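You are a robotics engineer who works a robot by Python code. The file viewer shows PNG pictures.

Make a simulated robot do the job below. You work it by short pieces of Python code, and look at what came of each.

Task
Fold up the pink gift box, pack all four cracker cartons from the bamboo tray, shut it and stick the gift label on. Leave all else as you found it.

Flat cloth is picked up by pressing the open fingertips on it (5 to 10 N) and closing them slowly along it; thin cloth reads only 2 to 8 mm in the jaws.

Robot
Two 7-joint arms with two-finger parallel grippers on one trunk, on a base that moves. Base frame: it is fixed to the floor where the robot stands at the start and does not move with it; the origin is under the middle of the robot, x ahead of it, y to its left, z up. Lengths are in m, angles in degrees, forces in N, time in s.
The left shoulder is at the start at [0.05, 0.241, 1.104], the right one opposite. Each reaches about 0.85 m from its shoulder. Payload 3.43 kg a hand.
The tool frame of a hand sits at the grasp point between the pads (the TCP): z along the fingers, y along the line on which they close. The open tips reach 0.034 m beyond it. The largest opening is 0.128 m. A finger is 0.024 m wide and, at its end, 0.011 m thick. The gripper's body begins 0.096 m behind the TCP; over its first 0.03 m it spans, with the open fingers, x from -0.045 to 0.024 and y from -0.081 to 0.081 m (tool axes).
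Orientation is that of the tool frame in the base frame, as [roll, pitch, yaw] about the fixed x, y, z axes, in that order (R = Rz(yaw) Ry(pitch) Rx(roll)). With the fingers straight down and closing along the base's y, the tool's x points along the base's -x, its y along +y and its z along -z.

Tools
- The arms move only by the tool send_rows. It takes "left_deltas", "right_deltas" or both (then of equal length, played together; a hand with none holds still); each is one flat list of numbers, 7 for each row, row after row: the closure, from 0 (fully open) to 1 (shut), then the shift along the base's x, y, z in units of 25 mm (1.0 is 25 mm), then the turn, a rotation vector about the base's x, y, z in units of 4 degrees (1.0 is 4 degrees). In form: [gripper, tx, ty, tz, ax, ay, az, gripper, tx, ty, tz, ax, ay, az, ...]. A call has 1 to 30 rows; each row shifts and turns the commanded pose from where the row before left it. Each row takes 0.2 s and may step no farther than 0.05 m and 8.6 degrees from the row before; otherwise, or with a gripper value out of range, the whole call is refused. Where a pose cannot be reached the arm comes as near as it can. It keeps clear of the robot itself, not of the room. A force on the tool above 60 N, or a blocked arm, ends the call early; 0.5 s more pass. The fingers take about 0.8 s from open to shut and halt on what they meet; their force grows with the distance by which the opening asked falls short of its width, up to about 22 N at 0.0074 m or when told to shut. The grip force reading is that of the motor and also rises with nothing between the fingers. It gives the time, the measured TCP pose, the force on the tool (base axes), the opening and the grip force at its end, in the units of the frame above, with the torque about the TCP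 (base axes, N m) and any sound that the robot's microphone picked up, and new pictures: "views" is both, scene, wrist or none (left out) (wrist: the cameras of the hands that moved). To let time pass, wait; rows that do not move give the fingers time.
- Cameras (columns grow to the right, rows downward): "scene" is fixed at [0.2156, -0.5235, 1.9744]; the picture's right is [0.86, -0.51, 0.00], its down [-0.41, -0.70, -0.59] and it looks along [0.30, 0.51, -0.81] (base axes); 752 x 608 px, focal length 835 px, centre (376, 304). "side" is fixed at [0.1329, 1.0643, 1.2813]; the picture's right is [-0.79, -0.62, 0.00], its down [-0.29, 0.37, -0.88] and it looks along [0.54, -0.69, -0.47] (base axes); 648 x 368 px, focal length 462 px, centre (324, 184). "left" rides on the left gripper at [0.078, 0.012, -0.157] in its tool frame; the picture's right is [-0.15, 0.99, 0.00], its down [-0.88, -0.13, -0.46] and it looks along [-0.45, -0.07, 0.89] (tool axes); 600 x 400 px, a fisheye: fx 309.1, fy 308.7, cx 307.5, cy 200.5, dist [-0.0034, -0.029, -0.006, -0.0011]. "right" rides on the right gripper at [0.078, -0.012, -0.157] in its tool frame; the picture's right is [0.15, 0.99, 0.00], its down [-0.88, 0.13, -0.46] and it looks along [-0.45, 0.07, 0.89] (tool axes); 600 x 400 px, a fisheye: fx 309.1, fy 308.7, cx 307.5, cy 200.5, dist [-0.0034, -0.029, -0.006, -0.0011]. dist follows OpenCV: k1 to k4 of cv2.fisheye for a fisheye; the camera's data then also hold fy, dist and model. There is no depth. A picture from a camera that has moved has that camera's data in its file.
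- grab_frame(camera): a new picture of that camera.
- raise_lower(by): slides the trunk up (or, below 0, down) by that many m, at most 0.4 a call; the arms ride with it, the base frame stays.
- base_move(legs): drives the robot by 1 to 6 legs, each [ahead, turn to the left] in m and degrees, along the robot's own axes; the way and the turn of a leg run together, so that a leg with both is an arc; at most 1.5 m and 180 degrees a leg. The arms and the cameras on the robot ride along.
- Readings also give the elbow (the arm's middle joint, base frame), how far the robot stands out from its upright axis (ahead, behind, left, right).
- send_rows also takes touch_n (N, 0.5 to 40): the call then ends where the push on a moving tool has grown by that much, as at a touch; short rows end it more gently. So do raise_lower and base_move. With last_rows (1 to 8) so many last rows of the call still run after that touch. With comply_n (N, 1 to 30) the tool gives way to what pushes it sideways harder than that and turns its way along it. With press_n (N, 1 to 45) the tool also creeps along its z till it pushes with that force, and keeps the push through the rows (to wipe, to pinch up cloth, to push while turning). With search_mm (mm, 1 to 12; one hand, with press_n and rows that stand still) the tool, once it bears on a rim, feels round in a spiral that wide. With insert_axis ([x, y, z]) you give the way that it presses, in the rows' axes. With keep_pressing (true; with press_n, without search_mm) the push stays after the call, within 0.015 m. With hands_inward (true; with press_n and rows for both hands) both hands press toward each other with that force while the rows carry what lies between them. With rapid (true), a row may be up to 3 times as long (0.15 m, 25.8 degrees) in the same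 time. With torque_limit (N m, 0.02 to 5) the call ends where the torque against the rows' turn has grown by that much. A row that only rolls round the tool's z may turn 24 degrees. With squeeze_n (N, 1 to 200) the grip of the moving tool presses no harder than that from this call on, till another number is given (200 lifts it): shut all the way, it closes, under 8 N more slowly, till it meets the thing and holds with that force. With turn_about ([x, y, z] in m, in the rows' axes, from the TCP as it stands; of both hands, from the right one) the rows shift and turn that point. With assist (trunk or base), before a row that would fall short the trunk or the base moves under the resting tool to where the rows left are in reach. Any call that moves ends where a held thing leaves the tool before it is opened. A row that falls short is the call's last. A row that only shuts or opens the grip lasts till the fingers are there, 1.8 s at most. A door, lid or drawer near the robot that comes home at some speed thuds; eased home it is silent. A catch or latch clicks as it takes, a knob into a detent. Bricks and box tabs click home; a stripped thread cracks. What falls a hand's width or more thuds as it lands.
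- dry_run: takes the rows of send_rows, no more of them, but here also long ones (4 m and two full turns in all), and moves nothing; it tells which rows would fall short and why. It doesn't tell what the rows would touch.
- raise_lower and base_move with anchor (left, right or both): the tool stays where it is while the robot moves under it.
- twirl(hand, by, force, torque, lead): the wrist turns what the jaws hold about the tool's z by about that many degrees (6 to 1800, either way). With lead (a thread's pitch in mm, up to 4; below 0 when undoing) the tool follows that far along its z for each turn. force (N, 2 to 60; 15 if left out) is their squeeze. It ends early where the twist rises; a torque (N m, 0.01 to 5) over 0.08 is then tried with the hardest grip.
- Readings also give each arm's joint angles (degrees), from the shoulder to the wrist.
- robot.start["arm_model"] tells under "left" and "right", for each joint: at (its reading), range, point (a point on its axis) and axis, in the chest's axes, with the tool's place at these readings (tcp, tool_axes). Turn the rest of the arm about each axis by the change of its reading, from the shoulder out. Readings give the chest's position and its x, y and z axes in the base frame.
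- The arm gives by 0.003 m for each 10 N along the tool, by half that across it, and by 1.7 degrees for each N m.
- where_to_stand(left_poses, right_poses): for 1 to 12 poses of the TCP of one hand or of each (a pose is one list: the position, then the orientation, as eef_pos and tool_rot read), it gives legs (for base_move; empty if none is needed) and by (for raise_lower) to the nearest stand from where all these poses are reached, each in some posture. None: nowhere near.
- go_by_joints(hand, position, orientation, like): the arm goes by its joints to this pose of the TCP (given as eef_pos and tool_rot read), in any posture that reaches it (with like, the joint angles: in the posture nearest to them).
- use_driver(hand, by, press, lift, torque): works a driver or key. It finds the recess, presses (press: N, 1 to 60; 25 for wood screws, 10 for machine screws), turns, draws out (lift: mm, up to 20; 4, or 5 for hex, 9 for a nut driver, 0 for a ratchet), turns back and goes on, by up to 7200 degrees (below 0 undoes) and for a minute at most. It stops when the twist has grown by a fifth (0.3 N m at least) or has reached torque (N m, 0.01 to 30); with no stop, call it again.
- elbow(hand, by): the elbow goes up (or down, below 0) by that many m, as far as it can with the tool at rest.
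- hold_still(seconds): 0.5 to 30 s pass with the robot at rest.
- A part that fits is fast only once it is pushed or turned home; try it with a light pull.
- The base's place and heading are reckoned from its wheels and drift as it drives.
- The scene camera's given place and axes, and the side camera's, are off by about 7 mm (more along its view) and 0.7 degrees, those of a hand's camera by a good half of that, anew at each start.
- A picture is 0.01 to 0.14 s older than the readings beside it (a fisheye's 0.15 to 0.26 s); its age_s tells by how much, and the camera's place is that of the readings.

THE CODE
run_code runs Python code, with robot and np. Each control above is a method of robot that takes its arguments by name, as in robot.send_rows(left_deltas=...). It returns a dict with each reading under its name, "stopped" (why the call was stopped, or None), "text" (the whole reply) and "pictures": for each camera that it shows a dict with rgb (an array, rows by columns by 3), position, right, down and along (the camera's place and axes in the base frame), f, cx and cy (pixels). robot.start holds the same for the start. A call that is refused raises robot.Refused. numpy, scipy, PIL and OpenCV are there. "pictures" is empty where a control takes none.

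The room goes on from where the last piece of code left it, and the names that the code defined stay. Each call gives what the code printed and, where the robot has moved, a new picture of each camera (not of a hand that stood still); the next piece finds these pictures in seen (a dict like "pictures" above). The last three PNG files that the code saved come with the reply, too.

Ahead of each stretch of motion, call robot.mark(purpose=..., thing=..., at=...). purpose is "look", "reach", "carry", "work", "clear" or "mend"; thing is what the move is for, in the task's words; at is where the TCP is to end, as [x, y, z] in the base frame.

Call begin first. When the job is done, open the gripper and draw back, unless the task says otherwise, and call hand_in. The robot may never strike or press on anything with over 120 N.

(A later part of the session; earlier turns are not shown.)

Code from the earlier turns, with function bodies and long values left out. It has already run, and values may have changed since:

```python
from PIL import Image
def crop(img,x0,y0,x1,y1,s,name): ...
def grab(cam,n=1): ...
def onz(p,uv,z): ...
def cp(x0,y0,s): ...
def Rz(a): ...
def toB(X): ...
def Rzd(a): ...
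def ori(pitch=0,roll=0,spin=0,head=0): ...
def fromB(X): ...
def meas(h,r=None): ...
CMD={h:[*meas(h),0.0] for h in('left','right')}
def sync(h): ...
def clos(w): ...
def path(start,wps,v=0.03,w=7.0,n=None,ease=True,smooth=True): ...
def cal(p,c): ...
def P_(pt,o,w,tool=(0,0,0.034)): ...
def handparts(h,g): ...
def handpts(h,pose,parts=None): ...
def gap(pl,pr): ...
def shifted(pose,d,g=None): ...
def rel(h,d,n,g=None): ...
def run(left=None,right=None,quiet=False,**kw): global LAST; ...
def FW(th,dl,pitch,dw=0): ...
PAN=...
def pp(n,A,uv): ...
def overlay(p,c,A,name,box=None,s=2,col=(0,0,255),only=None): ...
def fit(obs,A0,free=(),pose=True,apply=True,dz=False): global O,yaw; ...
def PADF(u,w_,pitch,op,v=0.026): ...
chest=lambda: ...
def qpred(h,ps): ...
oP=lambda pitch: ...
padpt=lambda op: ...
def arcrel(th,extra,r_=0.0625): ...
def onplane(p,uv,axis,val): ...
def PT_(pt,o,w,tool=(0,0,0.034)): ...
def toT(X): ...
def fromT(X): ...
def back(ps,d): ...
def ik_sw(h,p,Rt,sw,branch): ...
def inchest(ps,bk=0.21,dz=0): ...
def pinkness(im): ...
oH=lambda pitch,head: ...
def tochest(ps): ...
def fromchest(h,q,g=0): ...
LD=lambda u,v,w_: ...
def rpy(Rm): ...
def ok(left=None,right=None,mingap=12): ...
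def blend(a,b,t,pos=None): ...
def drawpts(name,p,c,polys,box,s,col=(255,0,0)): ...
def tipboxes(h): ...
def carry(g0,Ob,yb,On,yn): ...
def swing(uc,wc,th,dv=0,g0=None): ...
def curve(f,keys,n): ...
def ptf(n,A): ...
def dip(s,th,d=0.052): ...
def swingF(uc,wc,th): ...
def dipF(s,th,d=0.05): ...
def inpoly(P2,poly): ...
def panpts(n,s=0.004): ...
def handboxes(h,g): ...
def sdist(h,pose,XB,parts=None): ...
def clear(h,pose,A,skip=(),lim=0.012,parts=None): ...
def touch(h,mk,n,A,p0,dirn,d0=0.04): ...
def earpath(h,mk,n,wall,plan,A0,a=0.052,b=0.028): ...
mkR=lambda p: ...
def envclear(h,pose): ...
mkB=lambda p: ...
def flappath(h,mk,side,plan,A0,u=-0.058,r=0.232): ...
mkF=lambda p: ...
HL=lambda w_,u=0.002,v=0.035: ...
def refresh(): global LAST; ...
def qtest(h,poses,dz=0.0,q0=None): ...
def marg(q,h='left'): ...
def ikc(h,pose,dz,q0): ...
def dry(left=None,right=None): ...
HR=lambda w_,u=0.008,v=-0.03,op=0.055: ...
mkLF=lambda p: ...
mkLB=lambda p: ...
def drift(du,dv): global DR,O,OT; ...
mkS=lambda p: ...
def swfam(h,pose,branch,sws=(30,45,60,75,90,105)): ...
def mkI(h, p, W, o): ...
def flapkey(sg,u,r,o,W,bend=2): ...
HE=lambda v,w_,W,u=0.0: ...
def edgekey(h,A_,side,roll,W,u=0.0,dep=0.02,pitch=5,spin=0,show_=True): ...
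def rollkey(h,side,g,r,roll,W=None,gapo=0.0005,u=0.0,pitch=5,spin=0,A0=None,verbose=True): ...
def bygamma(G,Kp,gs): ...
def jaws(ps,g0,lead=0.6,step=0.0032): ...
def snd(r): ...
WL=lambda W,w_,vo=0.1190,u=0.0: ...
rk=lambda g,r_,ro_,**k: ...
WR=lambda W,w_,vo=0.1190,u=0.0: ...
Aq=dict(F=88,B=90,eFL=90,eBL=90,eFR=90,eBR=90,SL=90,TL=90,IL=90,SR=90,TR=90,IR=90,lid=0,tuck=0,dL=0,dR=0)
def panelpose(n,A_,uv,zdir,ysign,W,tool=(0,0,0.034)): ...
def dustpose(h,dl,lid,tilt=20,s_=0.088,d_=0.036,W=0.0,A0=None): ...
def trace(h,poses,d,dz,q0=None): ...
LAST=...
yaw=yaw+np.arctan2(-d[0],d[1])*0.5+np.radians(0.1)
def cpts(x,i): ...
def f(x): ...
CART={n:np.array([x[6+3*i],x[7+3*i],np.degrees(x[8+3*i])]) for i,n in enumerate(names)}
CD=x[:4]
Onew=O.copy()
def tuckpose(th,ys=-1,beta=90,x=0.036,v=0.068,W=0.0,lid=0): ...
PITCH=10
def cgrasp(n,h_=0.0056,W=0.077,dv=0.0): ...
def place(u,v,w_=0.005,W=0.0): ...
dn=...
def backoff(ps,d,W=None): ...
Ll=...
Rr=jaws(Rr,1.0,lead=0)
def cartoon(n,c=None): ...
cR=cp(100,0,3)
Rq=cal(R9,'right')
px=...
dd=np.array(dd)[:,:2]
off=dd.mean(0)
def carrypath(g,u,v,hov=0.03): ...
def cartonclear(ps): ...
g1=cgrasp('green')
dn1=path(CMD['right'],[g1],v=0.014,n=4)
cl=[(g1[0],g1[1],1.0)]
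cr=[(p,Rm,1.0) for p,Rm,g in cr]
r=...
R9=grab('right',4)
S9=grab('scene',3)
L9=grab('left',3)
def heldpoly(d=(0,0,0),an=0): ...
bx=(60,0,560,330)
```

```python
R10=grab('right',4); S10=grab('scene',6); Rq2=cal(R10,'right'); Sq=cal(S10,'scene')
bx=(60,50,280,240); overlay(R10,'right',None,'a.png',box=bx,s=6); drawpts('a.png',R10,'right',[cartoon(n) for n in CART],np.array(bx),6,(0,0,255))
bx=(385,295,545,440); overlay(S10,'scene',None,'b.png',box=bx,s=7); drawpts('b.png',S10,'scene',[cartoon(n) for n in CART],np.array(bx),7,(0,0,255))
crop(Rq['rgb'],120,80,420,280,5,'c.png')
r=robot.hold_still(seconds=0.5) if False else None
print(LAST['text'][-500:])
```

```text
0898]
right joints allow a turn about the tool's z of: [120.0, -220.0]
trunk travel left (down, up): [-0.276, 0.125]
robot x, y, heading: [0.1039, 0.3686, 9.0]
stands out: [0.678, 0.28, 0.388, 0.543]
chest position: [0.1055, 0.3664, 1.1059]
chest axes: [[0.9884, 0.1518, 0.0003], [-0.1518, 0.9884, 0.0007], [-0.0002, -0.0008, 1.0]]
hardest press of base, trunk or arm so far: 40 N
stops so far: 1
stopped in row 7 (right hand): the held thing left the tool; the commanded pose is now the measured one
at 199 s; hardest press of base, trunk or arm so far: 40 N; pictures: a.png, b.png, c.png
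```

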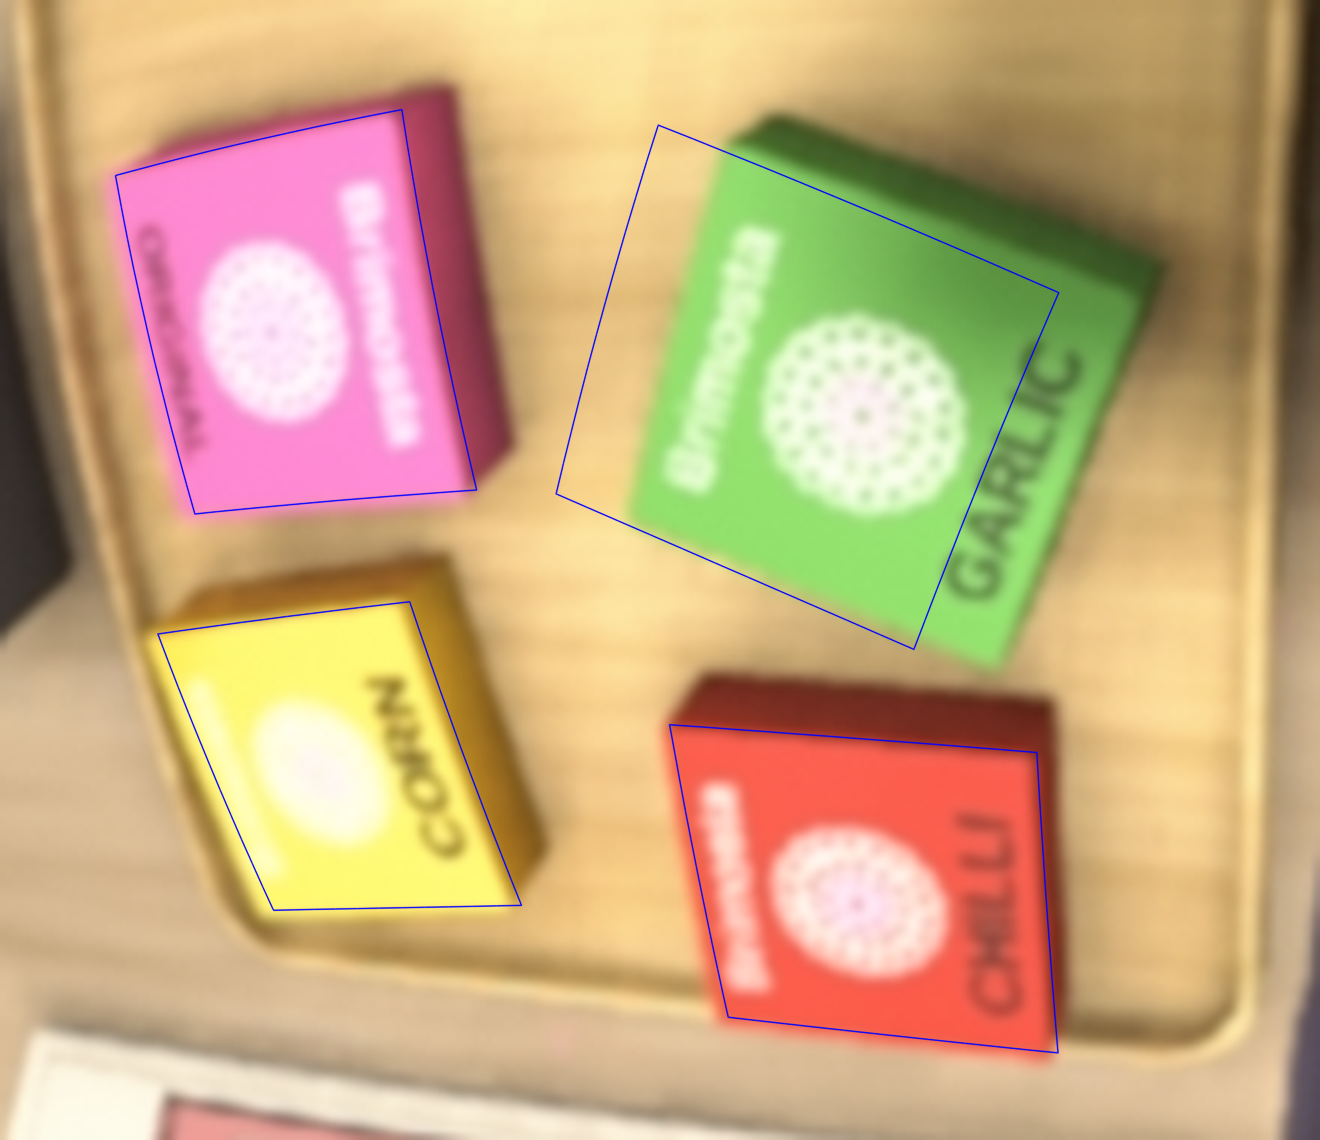

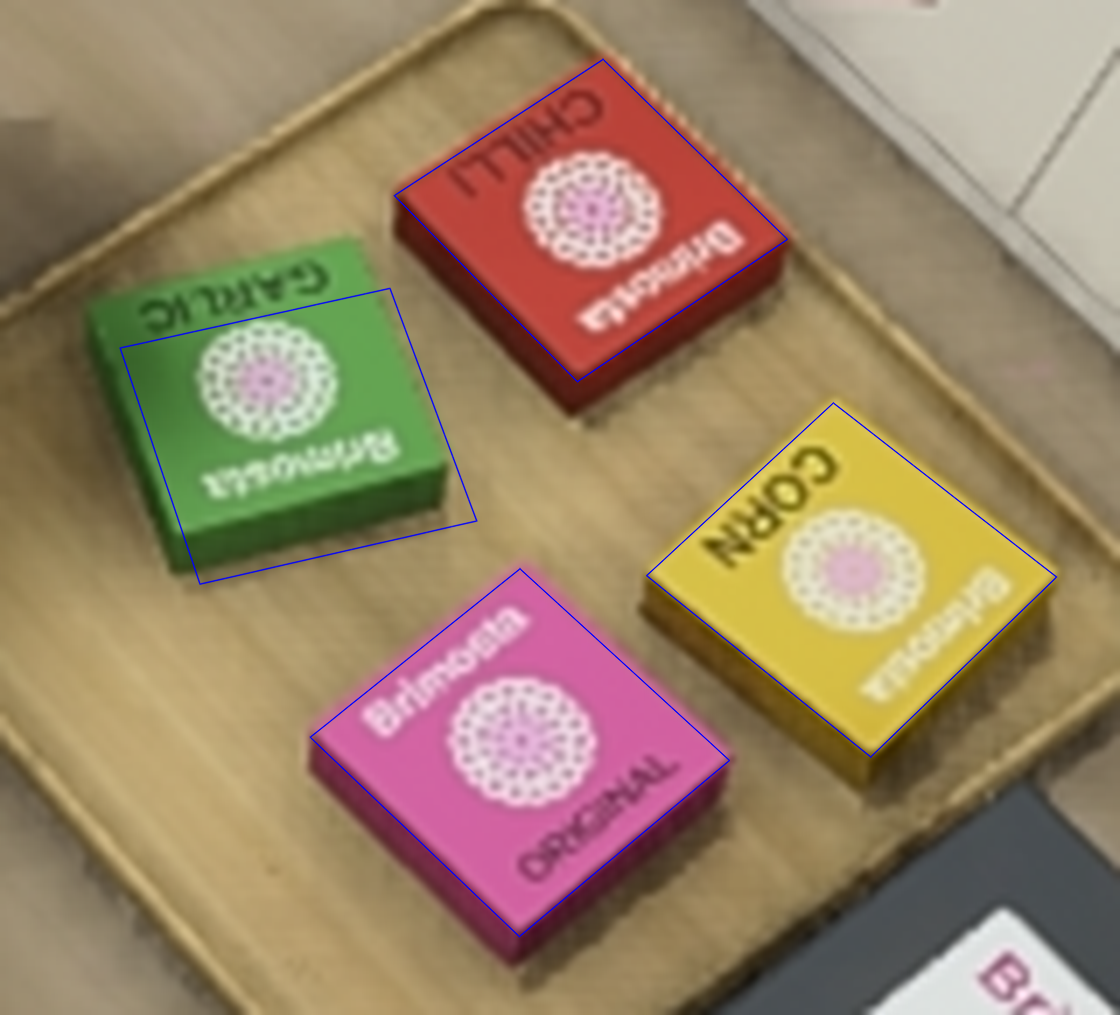

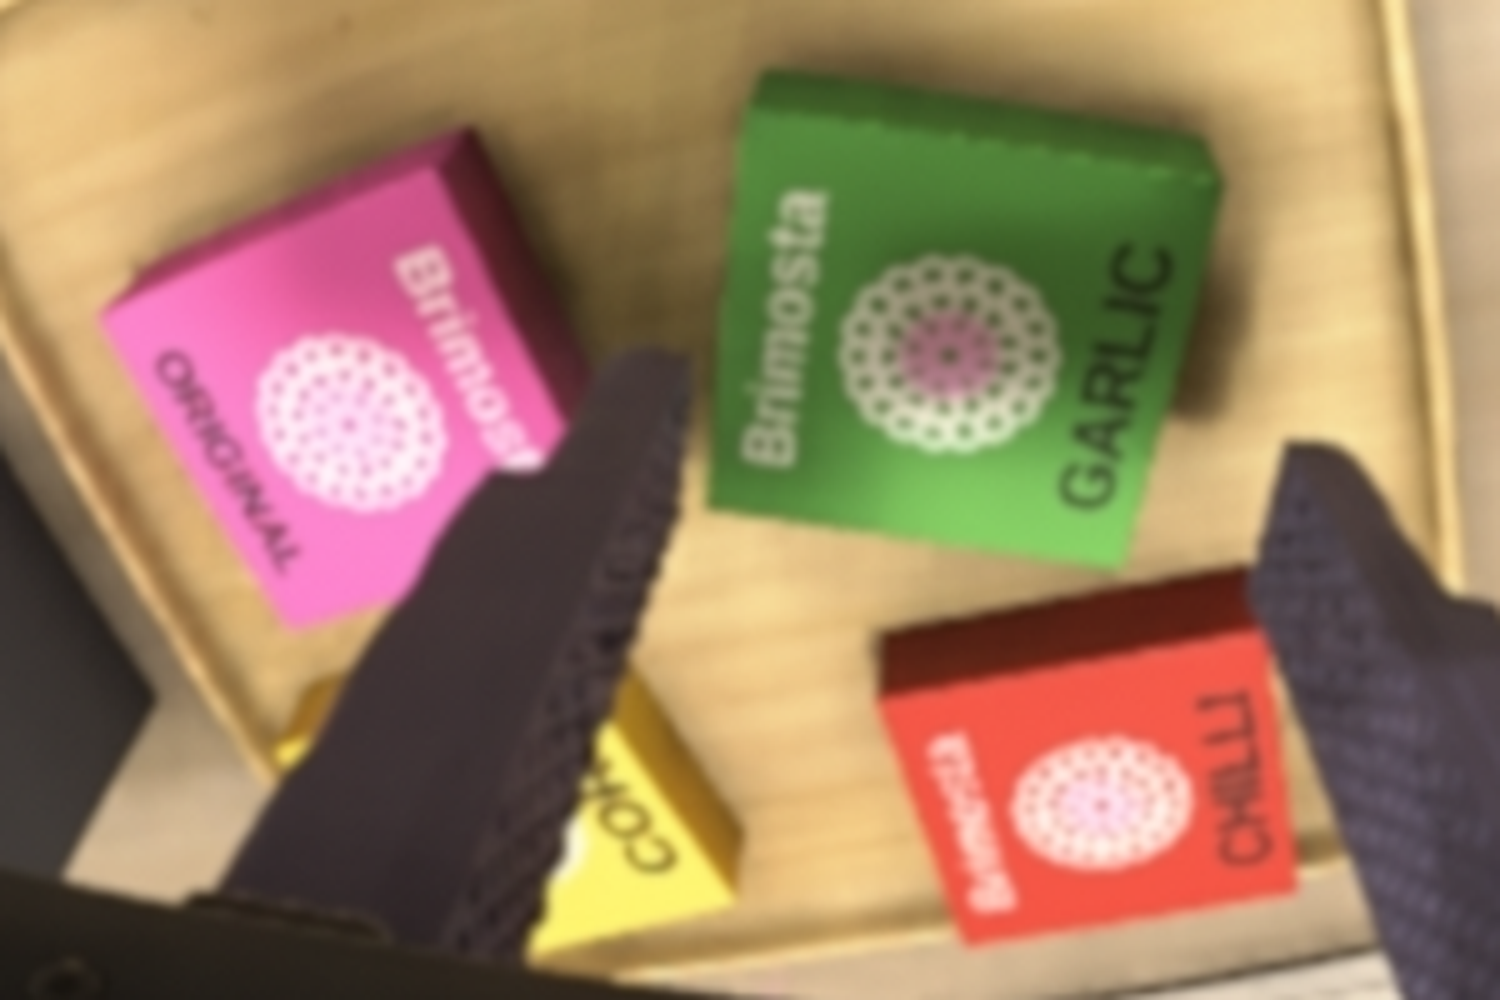

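```python
cR=cp(60,50,6); zt=fromT([0,0,0.0195])[2]
def fitsq(P):
    P=np.array(P)[:,:2]; c_=P.mean(0); L=np.array([(1,1),(1,-1),(-1,-1),(-1,1)])*0.0335
    an=np.arctan2(np.cross(L,P-c_).sum(),(L*(P-c_)).sum()); return np.array([*c_,np.degrees(an)]),np.linalg.norm(P-np.roll(P,1,0),axis=1).round(4)
for n,pts in{'green':[(998,668),(628,513),(726,150),(1140,297)],'red':[(1054,1060),(722,1022),(665,722),(1033,750)],'pink':[(472,494),(186,522),(108,176),(398,108)],'yellow':[(516,910),(263,920),(148,634),(404,603)]}.items():
    P=toT(onz(Rq2,[cR(*p) for p in pts],zt)); c_,sd=fitsq(P); print(n,c_.round(4),sd,'old',CART[n].round(4)); CART[n]=c_ if n=='green' else (c_+CART[n])/2
cS=cp(385,295,7); print('scene green',fitsq(toT(onz(Sq,[cS(*p) for p in[(355,236),(447,462),(175,527),(88,303)]],zt))))
# rim: top line by two views
for p in[(1283,100),(1272,500),(1255,900)]: print('left rim top',[toT(onz(Rq2,cR(*p),fromT([0,0,z])[2])[0]).round(4).tolist() for z in(0.006,0.012)])
for p in[(60,290),(250,160),(420,45)]: print('left rim top scene',[toT(onz(Sq,cS(*p),fromT([0,0,z])[2])[0]).round(4).tolist() for z in(0.006,0.012)])
for p in[(35,150),(110,550),(200,850)]: print('right rim top',[toT(onz(Rq2,cR(*p),fromT([0,0,z])[2])[0]).round(4).tolist() for z in(0.006,0.012)])
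for p in[(800,935),(950,825),(1090,715)]: print('right rim top scene',[toT(onz(Sq,cS(*p),fromT([0,0,z])[2])[0]).round(4).tolist() for z in(0.006,0.012)])
```

```text
green [  0.0251  -0.441  -21.8207] [0.0682 0.0673 0.065  0.0663] old [  0.0227  -0.454  -23.9322]
red [ 0.1182 -0.4523 -1.666 ] [0.0692 0.0675 0.0688 0.067 ] old [ 0.1184 -0.4518 -1.3357]
pink [ 0.0071 -0.55    2.6343] [0.0679 0.0686 0.0685 0.0681] old [ 0.007  -0.5493  2.7497]
yellow [ 0.0979 -0.5651  5.9273] [0.0678 0.0696 0.0697 0.0683] old [ 0.0975 -0.5636  6.1399]
scene green (array([  0.0264,  -0.4389, -22.2873]), array([0.0674, 0.0665, 0.0666, 0.0651]))
left rim top [[-0.0211, -0.3793, 0.006], [-0.0225, -0.3785, 0.012]]
left rim top [[0.0435, -0.3797, 0.006], [0.0406, -0.3789, 0.012]]
left rim top [[0.1229, -0.3826, 0.006], [0.1182, -0.3818, 0.012]]
left rim top scene [[0.0106, -0.3821, 0.006], [0.0079, -0.3851, 0.012]]
left rim top scene [[0.0714, -0.3817, 0.006], [0.0684, -0.3847, 0.012]]
left rim top scene [[0.1272, -0.3816, 0.006], [0.1239, -0.3846, 0.012]]
right rim top [[-0.0307, -0.6185, 0.006], [-0.0318, -0.6123, 0.012]]
right rim top [[0.0555, -0.6205, 0.006], [0.0524, -0.6143, 0.012]]
right rim top [[0.13, -0.6221, 0.006], [0.1252, -0.6158, 0.012]]
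right rim top scene [[0.0298, -0.6196, 0.006], [0.0271, -0.6213, 0.012]]
right rim top scene [[0.0758, -0.6207, 0.006], [0.0728, -0.6225, 0.012]]
right rim top scene [[0.1211, -0.6204, 0.006], [0.1179, -0.6222, 0.012]]
at 199 s; hardest press of base, trunk or arm so far: 40 N; pictures: none, as the robot has not moved
```

```python
CART['green']=np.array([0.0257,-0.440,-22.0]); CD[2]=0.0195; HG=0.0038
g1=cgrasp('green',HG)
ap=path(CMD['right'],[shifted(g1,(0,0.012,0.06)),shifted(g1,(0,0,0.03)),g1],v=0.03)
ap=[(p,Rm,g1[2]) for p,Rm,g in ap]
GC=clos(0.058)
robot.mark(purpose='mend',thing='green cracker carton (grip anew)',at=g1[0].tolist())
r=run(None,ap+[g1,(g1[0],g1[1],GC)],squeeze_n=200); gm=meas('right'); Ra=grab('right',2)
if not r['stopped']:
    robot.mark(purpose='carry',thing='green cracker carton',at=place(0.0365,0.046)[0].tolist())
    r=run(None,[shifted(g1,(0,0,d),GC) for d in(0.004,0.01,0.015,0.015,0.015)])
Rb=grab('right',2)
im=np.vstack([Ra['rgb'][60:300,150:480],Rb['rgb'][60:300,150:480]]); Image.fromarray(im).resize((990,1440),Image.LANCZOS).save('a.png')
```

```text
t 201.4 stopped: None {}
  left box [0.0736 0.1696 0.235 ] err mm [-0.4  1.3  0.3] ang 0.1 F [-0.5 -0.   0.3] T [-0.03 -0.01  0.04] w 0.0304 ff 0.2 q [102, 20, -80, 42, -74, 99, -63]
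  right box [-0.0173 -0.3676  0.0381] err mm [-0.9  1.3  0.8] ang 0.5 F [0.1 0.6 2.8] T [ 0.07 -0.05  0.  ] w 0.0663 ff 18.1 q [73, 62, -74, 94, 74, -86, 54]
t 202.5 stopped: None {}
  left box [0.0738 0.1695 0.235 ] err mm [-0.2  1.1  0.3] ang 0.1 F [-0.6 -0.7  0.5] T [0.01 0.03 0.01] w 0.0304 ff 0.1 q [102, 20, -80, 42, -74, 99, -63]
  right box [-0.0174 -0.3665  0.0508] err mm [-0.9  2.3 -1.5] ang 0.3 F [-0.4  0.1 -0.1] T [-0.03 -0.04 -0.01] w 0.0663 ff 18.6 q [75, 62, -73, 94, 75, -88, 54]
at 203 s; hardest press of base, trunk or arm so far: 40 N; pictures: scene, right, side, a.png
```

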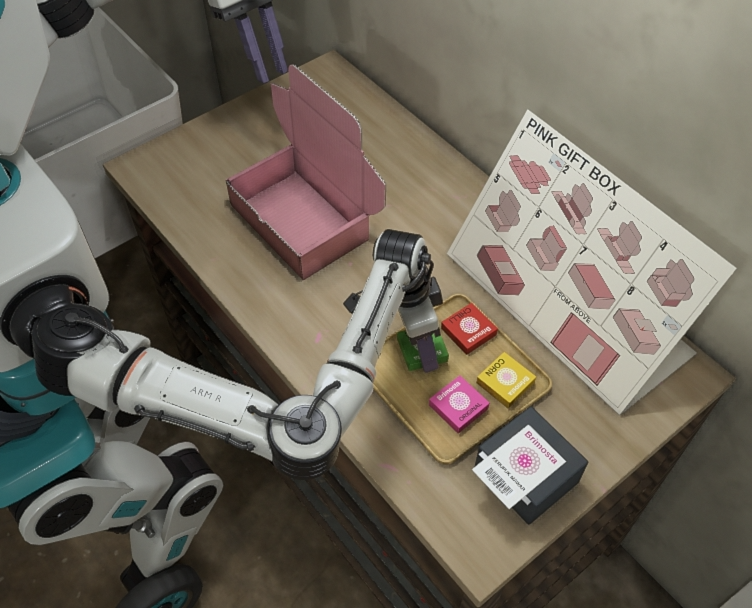

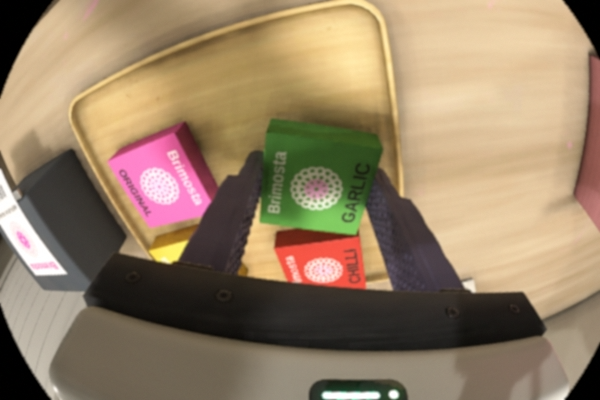

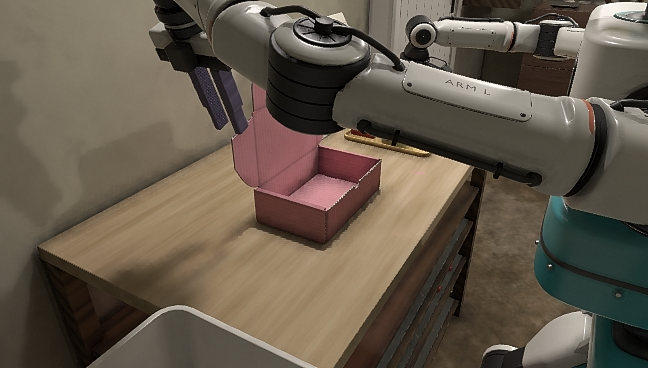

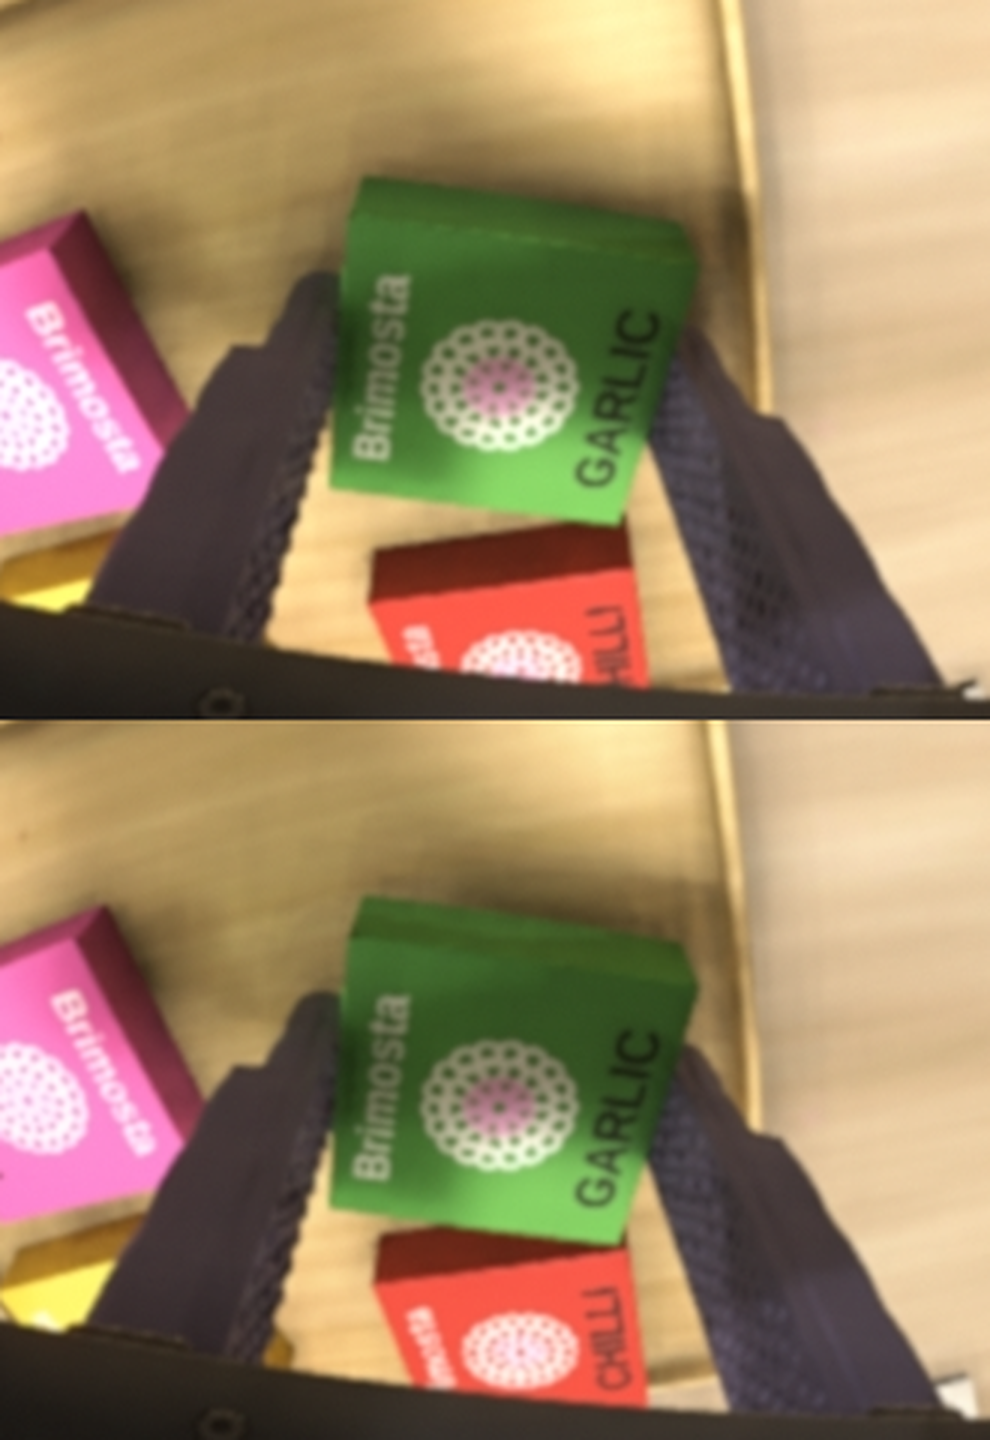

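```python
def carrypath(g,u,v,hov=0.03,start=None,gc=None):
    pb=toB(g[0]); mid=P_((min(pb[0],0.05)*0.5,-0.25,0.105),ori(PITCH,0,0,0),0); uu=u-0.005 if u>0 else u-0.0015
    w=([] if start else [shifted(g,(0,0,0.022))])+[(g[0]+Rz(yaw)@[0,0.03,0.065],g[1],1.0),mid,place(min(u,0.015),-0.13,0.108),place(min(u,0.022),max(v-0.025,-0.06),0.10),place(uu,v,0.065),place(uu,v,hov+0.004)]
    return [(p,Rm,GC) for p,Rm,_ in path(start or g,w,v=0.04)]
cr=carrypath(g1,0.0365,0.046,start=tuple(CMD['right']))
r=run(None,cr+[cr[-1]]*2); print(snd(r))
def heldpoly(d=(0,0,0),an=0):
    p,Rm=meas('right'); Rc=Rm@ori(PITCH).T; C=p+Rm@[0,0,0.034]+Rc@(np.array([-0.001,0,0.0158])+d)
    return C+(np.array([(1,1,0),(1,-1,0),(-1,-1,0),(-1,1,0),(1,1,0)])*0.0335)@Rzd(an).T@Rc.T
R9=grab('right',4); S9=grab('scene',3); L9=grab('left',3)
bx=(60,0,560,330); overlay(R9,'right',Aq,'a.png',box=bx,s=3,only=('base','F','B','IL','IR')); drawpts('a.png',R9,'right',[heldpoly()],np.array(bx),3,(255,255,0))
bx=(250,0,480,170); overlay(L9,'left',Aq,'b.png',box=bx,s=5,only=('base','F','B','IL','IR')); drawpts('b.png',L9,'left',[heldpoly()],np.array(bx),5,(255,255,0))
```

```text
t 206.7 stopped: None {}
  left box [0.0738 0.1695 0.2349] err mm [-0.2  1.1  0.2] ang 0.1 F [-0.3 -0.6 -0.1] T [-0.03 -0.01 -0.01] w 0.0304 ff 0.0 q [102, 19, -80, 42, -74, 99, -63]
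  right box [0.0262 0.0453 0.0664] err mm [-0.4 -0.7 -1.1] ang 0.5 F [-0.2  0.6 -1.1] T [ 0.02 -0.    0.03] w 0.0663 ff 18.1 q [84, 0, -80, 62, 71, -91, 61]
[]
at 207 s; hardest press of base, trunk or arm so far: 40 N; pictures: scene, right, side, a.png, b.png
```

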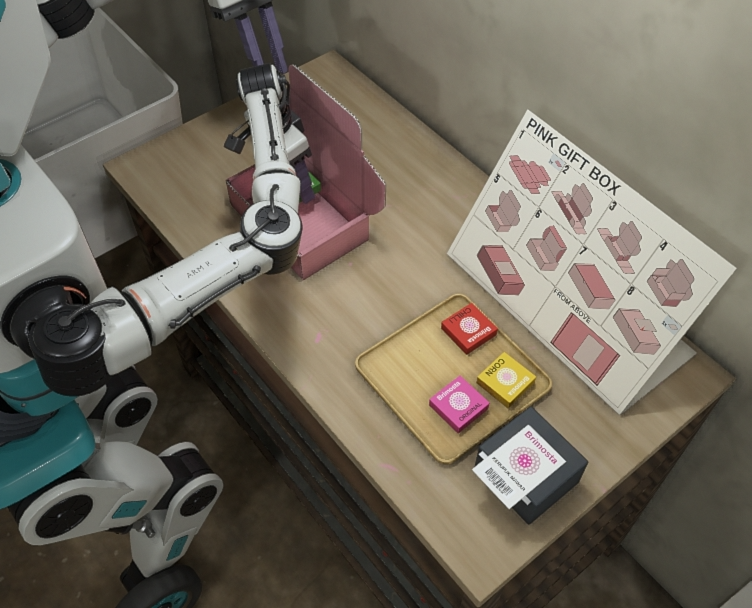

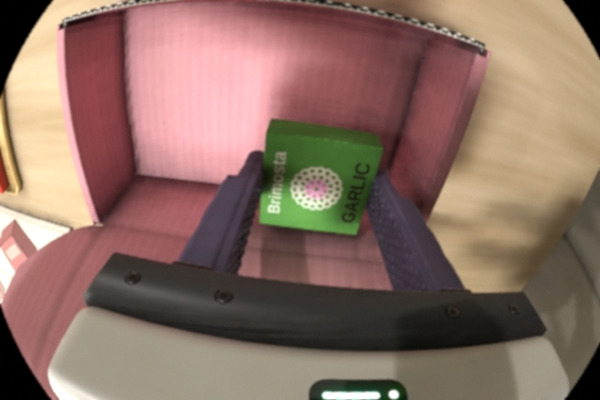

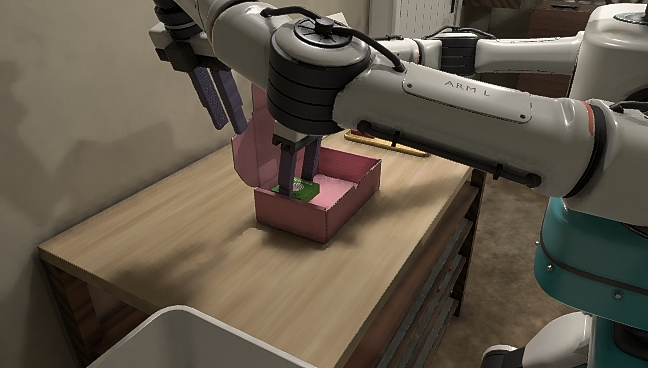

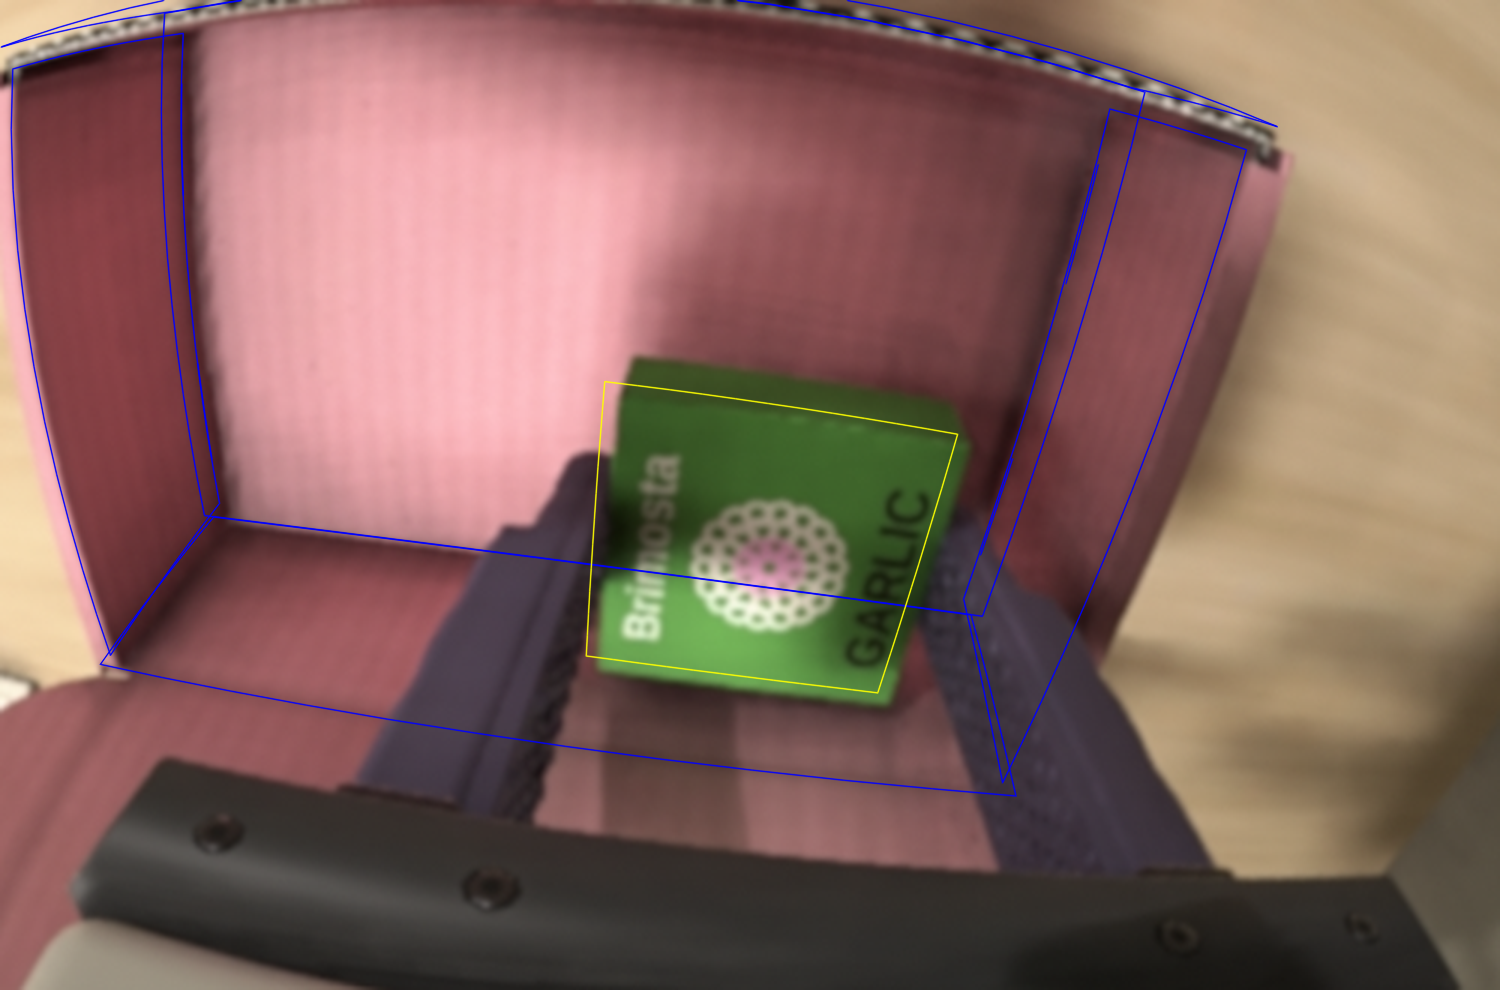

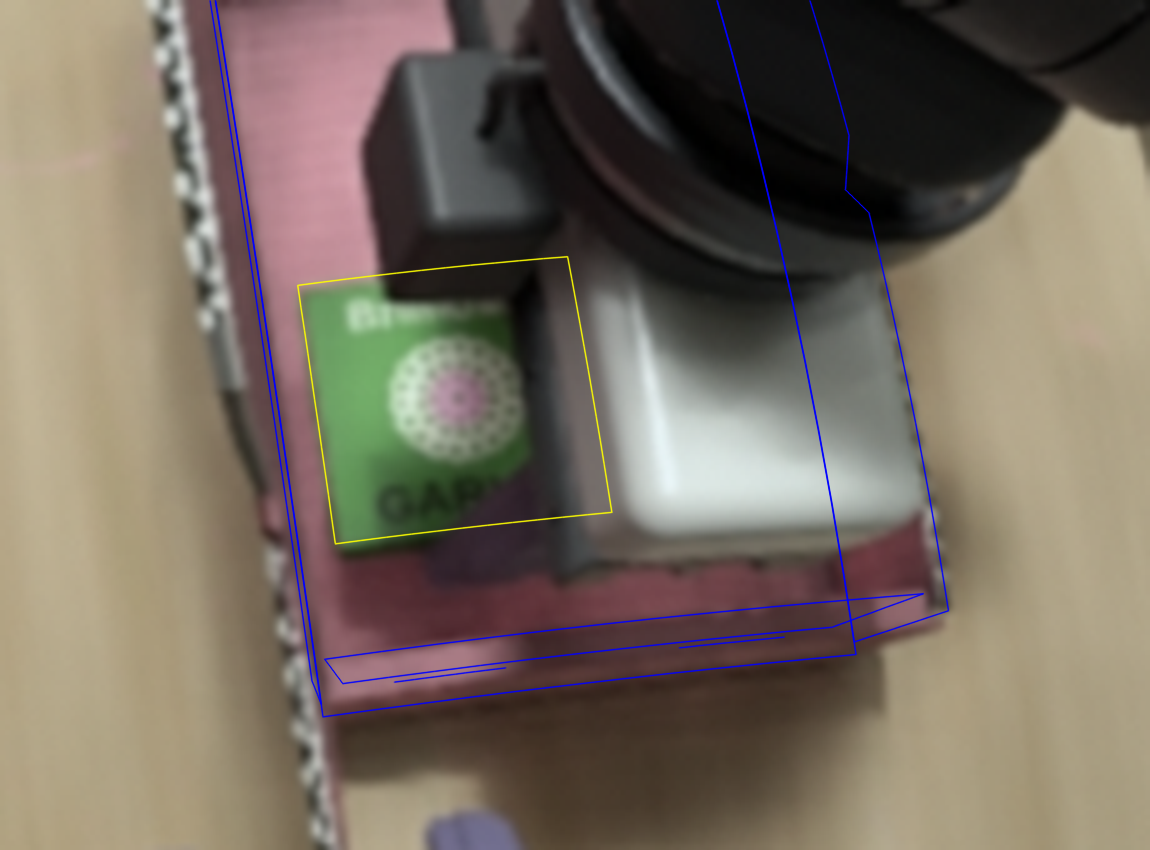

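```python
def setdown(name,u,v,du=0.0):
    p0=place(u+du,v,0.0033); p0=(p0[0],p0[1],GC)
    rows=[(p,Rm,GC) for p,Rm,_ in path(CMD['right'],[shifted(p0,(0,0,0.008)),p0],v=0.011,n=4,ease=False)]
    robot.mark(purpose='carry',thing=name+' cracker carton',at=p0[0].tolist())
    r=run(None,rows+[p0]); return r,p0
def fetch(name,p0,u,v):
    g=cgrasp(name,HG+0.0006); o=(p0[0],p0[1],clos(0.0755)); pb=toB(p0[0]); gb=toB(g[0])
    w=[shifted(o,(-0.004 if pb[0]>0 else 0,0,0.05)),P_((min(pb[0],0.012),pb[1]-0.02,0.098),ori(PITCH),0.0755),P_((0.012,-0.17,0.105),ori(PITCH),0.0755),shifted(g,(-0.015,0.04,0.07)),shifted(g,(0,0,0.035)),g]
    rows=[o]+[(p,Rm,o[2]) for p,Rm,_ in path(o,w,v=0.04)]; g=(g[0],g[1],o[2]); rows+=[g,(g[0],g[1],GC)]
    bad=[(i,c_) for i,l in enumerate(rows) for c_ in [clear('right',l,Aq,skip=('base',),lim=0.005)] if c_]
    print('close passes',bad)
    if not ok(None,rows): return None
    robot.mark(purpose='reach',thing=name+' cracker carton',at=g[0].tolist())
    r=run(None,rows)
    if r['stopped'] or abs(r['right_grip_width']-0.0663)>0.002 or abs(r['right_contact_force'][2])>8: return None
    cr=carrypath(g,u,v); print('carton passes',[(i,c_) for i,l in enumerate(cr) for c_ in [cartonclear(l)] if c_ and min(c_.values())<8])
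    robot.mark(purpose='carry',thing=name+' cracker carton',at=place(u,v)[0].tolist())
    r=run(None,cr+[cr[-1]]*2); print(snd(r)); return r
def hoverlook():
    global R9,L9
    R9=grab('right',4); L9=grab('left',3)
    bx=(60,0,560,330); overlay(R9,'right',Aq,'a.png',box=bx,s=3,only=('base','F','B','IL','IR')); drawpts('a.png',R9,'right',[heldpoly()],np.array(bx),3,(255,255,0))
    drawpts('a.png',R9,'right',[fromB(np.array([(1,1,0),(1,-1,0),(-1,-1,0),(-1,1,0),(1,1,0)])*0.0335+[a,b,0.018]) for a,b in PLACED],np.array(bx),3,(0,255,255))
    bx=(250,0,480,170); overlay(L9,'left',Aq,'b.png',box=bx,s=5,only=('base','F','B','IL','IR')); drawpts('b.png',L9,'left',[heldpoly()],np.array(bx),5,(255,255,0))
    drawpts('b.png',L9,'left',[fromB(np.array([(1,1,0),(1,-1,0),(-1,-1,0),(-1,1,0),(1,1,0)])*0.0335+[a,b,0.018]) for a,b in PLACED],np.array(bx),5,(0,255,255))
r,p0=setdown('green',0.037,0.046); PLACED=[(0.037,0.046)]
if not r['stopped'] and np.linalg.norm(r['right_contact_force'])<8:
    r=fetch('red',p0,0.037,-0.046); hoverlook()
```

```text
t 207.9 stopped: None {}
  left box [0.0738 0.1695 0.2349] err mm [-0.2  1.1  0.2] ang 0.1 F [ 0.3  0.1 -0.2] T [-0.01  0.    0.01] w 0.0304 ff 0.0 q [102, 19, -80, 42, -74, 99, -63]
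  right box [0.0322 0.0474 0.0362] err mm [ 0.1  1.4 -0.6] ang 0.5 F [ 1.   0.3 -0.2] T [-0.04 -0.01 -0.01] w 0.0663 ff 18.3 q [81, -1, -81, 59, 69, -88, 60]
close passes []
rows 19 min gap 38 | every row is in reach
t 212.6 stopped: None {}
  left box [0.0737 0.1697 0.235 ] err mm [-0.3  1.4  0.3] ang 0.1 F [-0.3 -1.3  0.4] T [-0.   -0.01  0.05] w 0.0304 ff 0.0 q [102, 19, -80, 42, -74, 99, -63]
  right box [ 0.0763 -0.382   0.0367] err mm [ 0.5  0.7 -1.2] ang 0.4 F [-0.2 -0.1  0.6] T [ 0.05 -0.03 -0.02] w 0.0577 ff 0.2 q [79, 47, -75, 63, 77, -83, 17]
at 213 s; hardest press of base, trunk or arm so far: 40 N; pictures: scene, right, side, a.png, b.png
```

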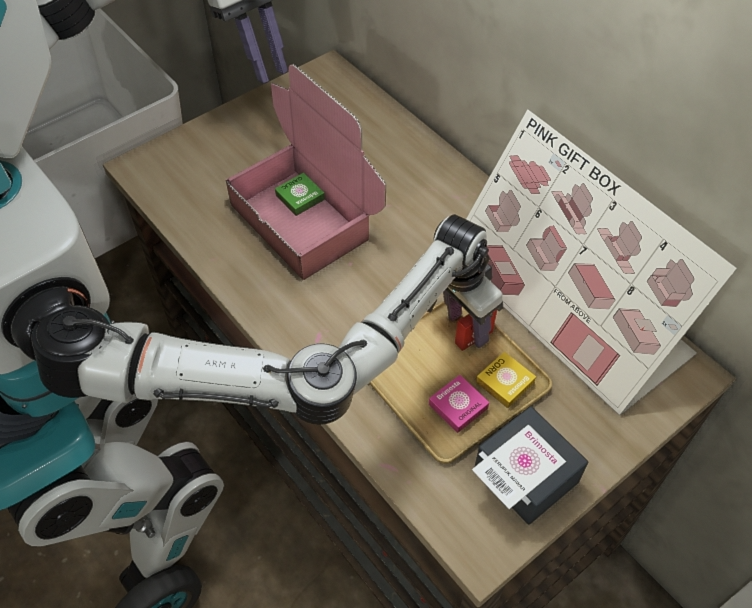

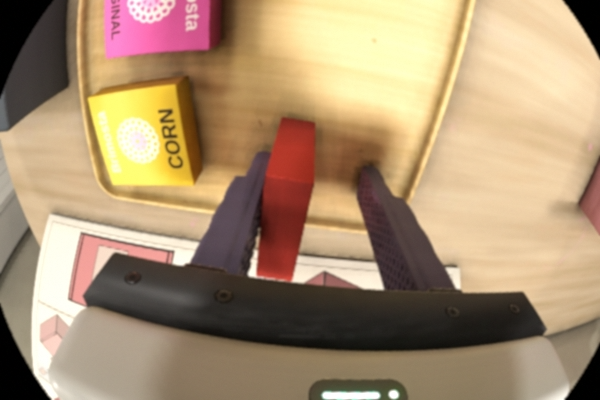

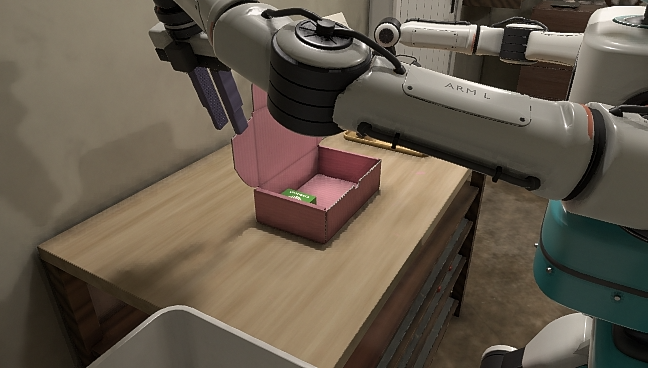

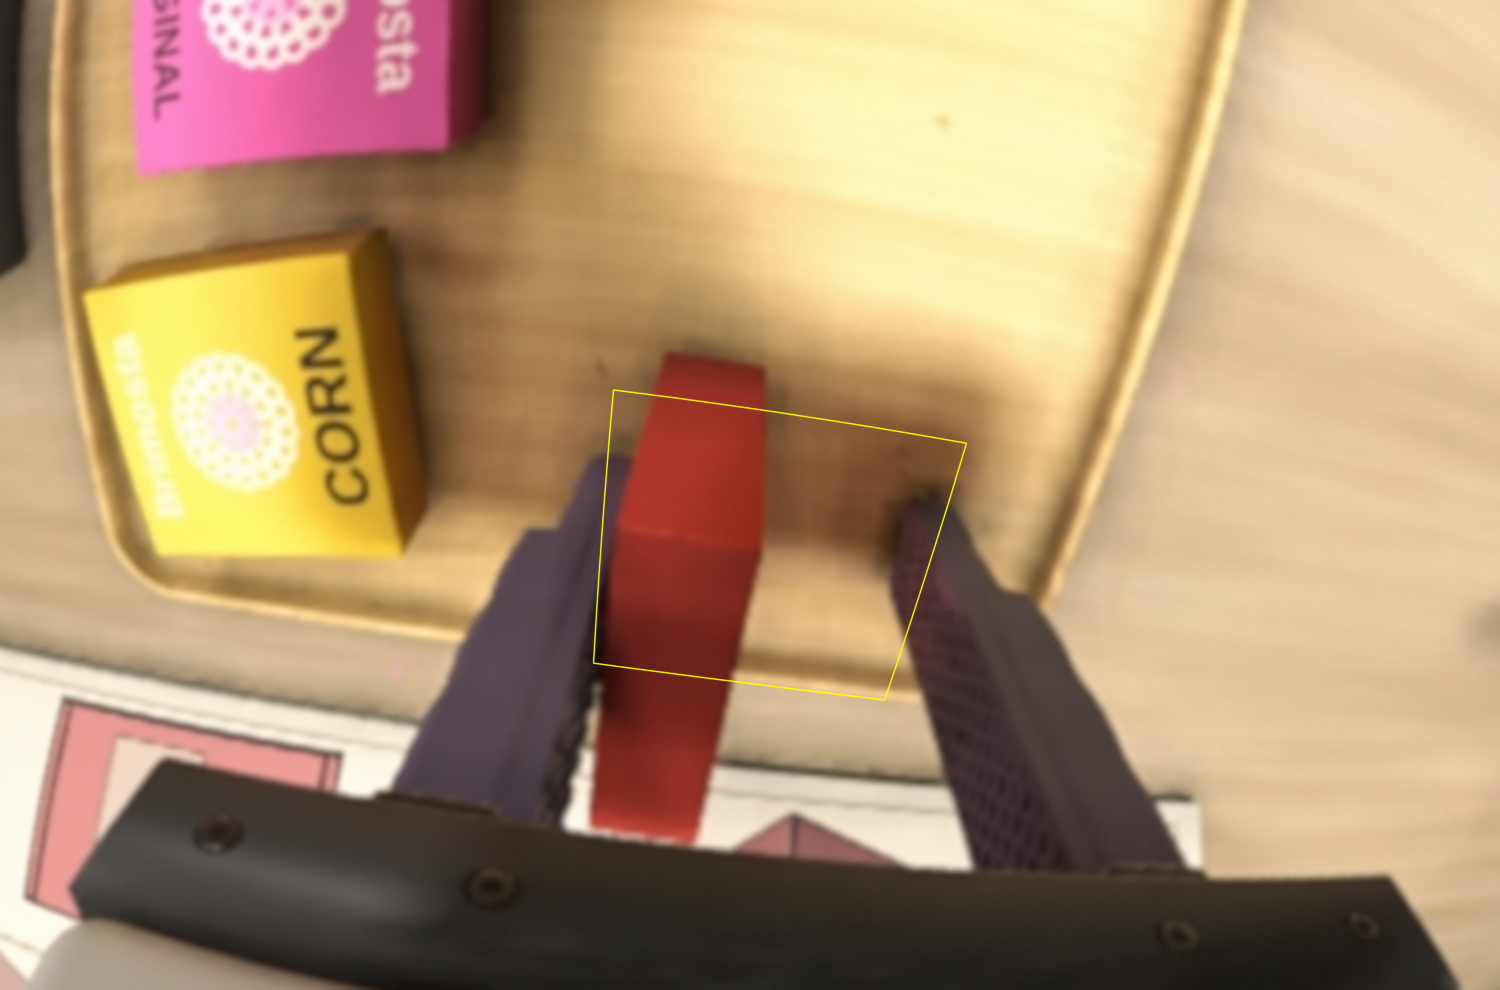

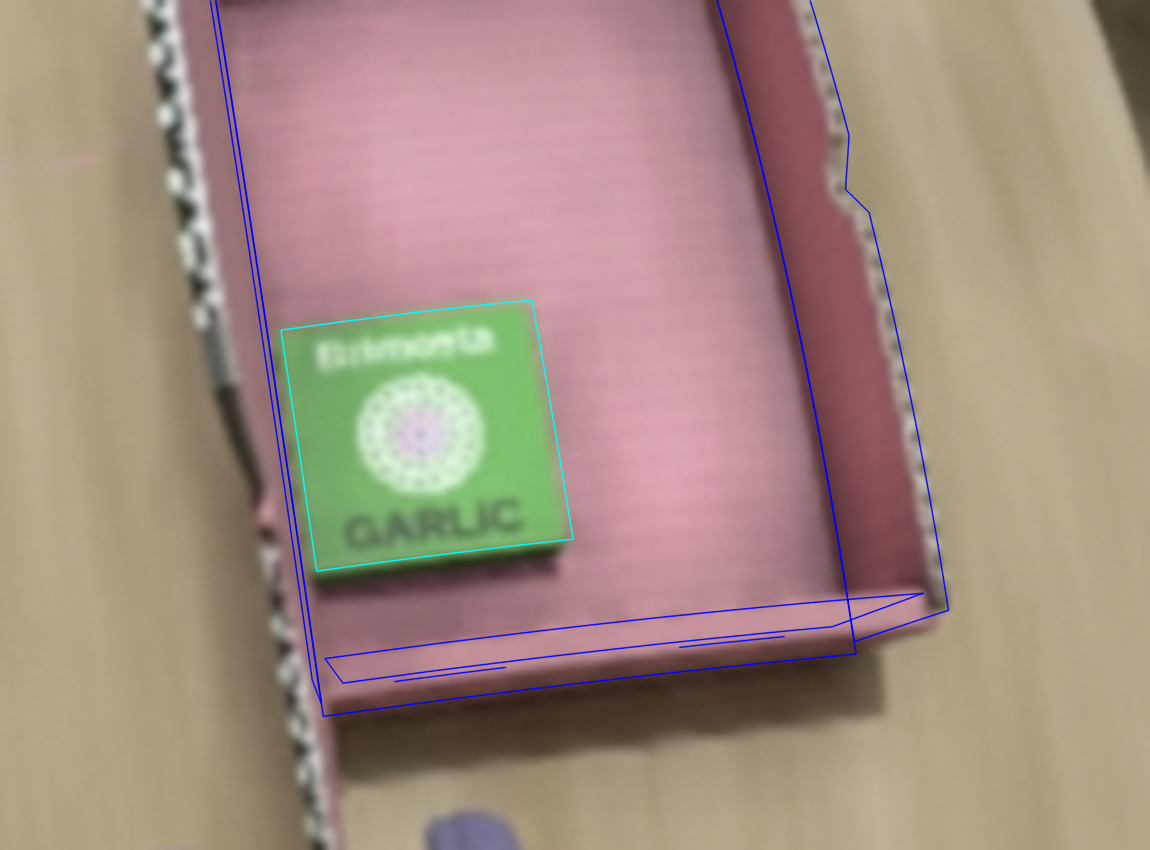

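```python
S9=grab('scene',6); bx=(420,270,540,400); overlay(S9,'scene',None,'a.png',box=bx,s=8)
Rq=cal(R9,'right'); cR=cp(60,0,3)
for nm,p,z in(('bottom front right',(667,353),0.002),('bottom front left',(766,369),0.002),('top front right',(617,525),0.069),('top front left',(762,547),0.069),('top back left',(697,842),0.069),('top back right',(592,822),0.069)):
    print(nm,toT(onz(Rq,cR(*p),fromT([0,0,z])[2])[0]).round(4))
p,Rm=meas('right'); print('tip',toT(p+Rm@[0,0,.034]).round(4))
```

```text
bottom front right [ 0.083  -0.4757  0.002 ]
bottom front left [ 0.084  -0.4557  0.002 ]
top front right [ 0.0813 -0.4759  0.069 ]
top front left [ 0.0823 -0.4559  0.069 ]
top back left [ 0.1481 -0.4594  0.069 ]
top back right [ 0.1456 -0.4788  0.069 ]
tip [ 0.1199 -0.4516  0.0032]
at 213 s; hardest press of base, trunk or arm so far: 40 N; pictures: a.png
```

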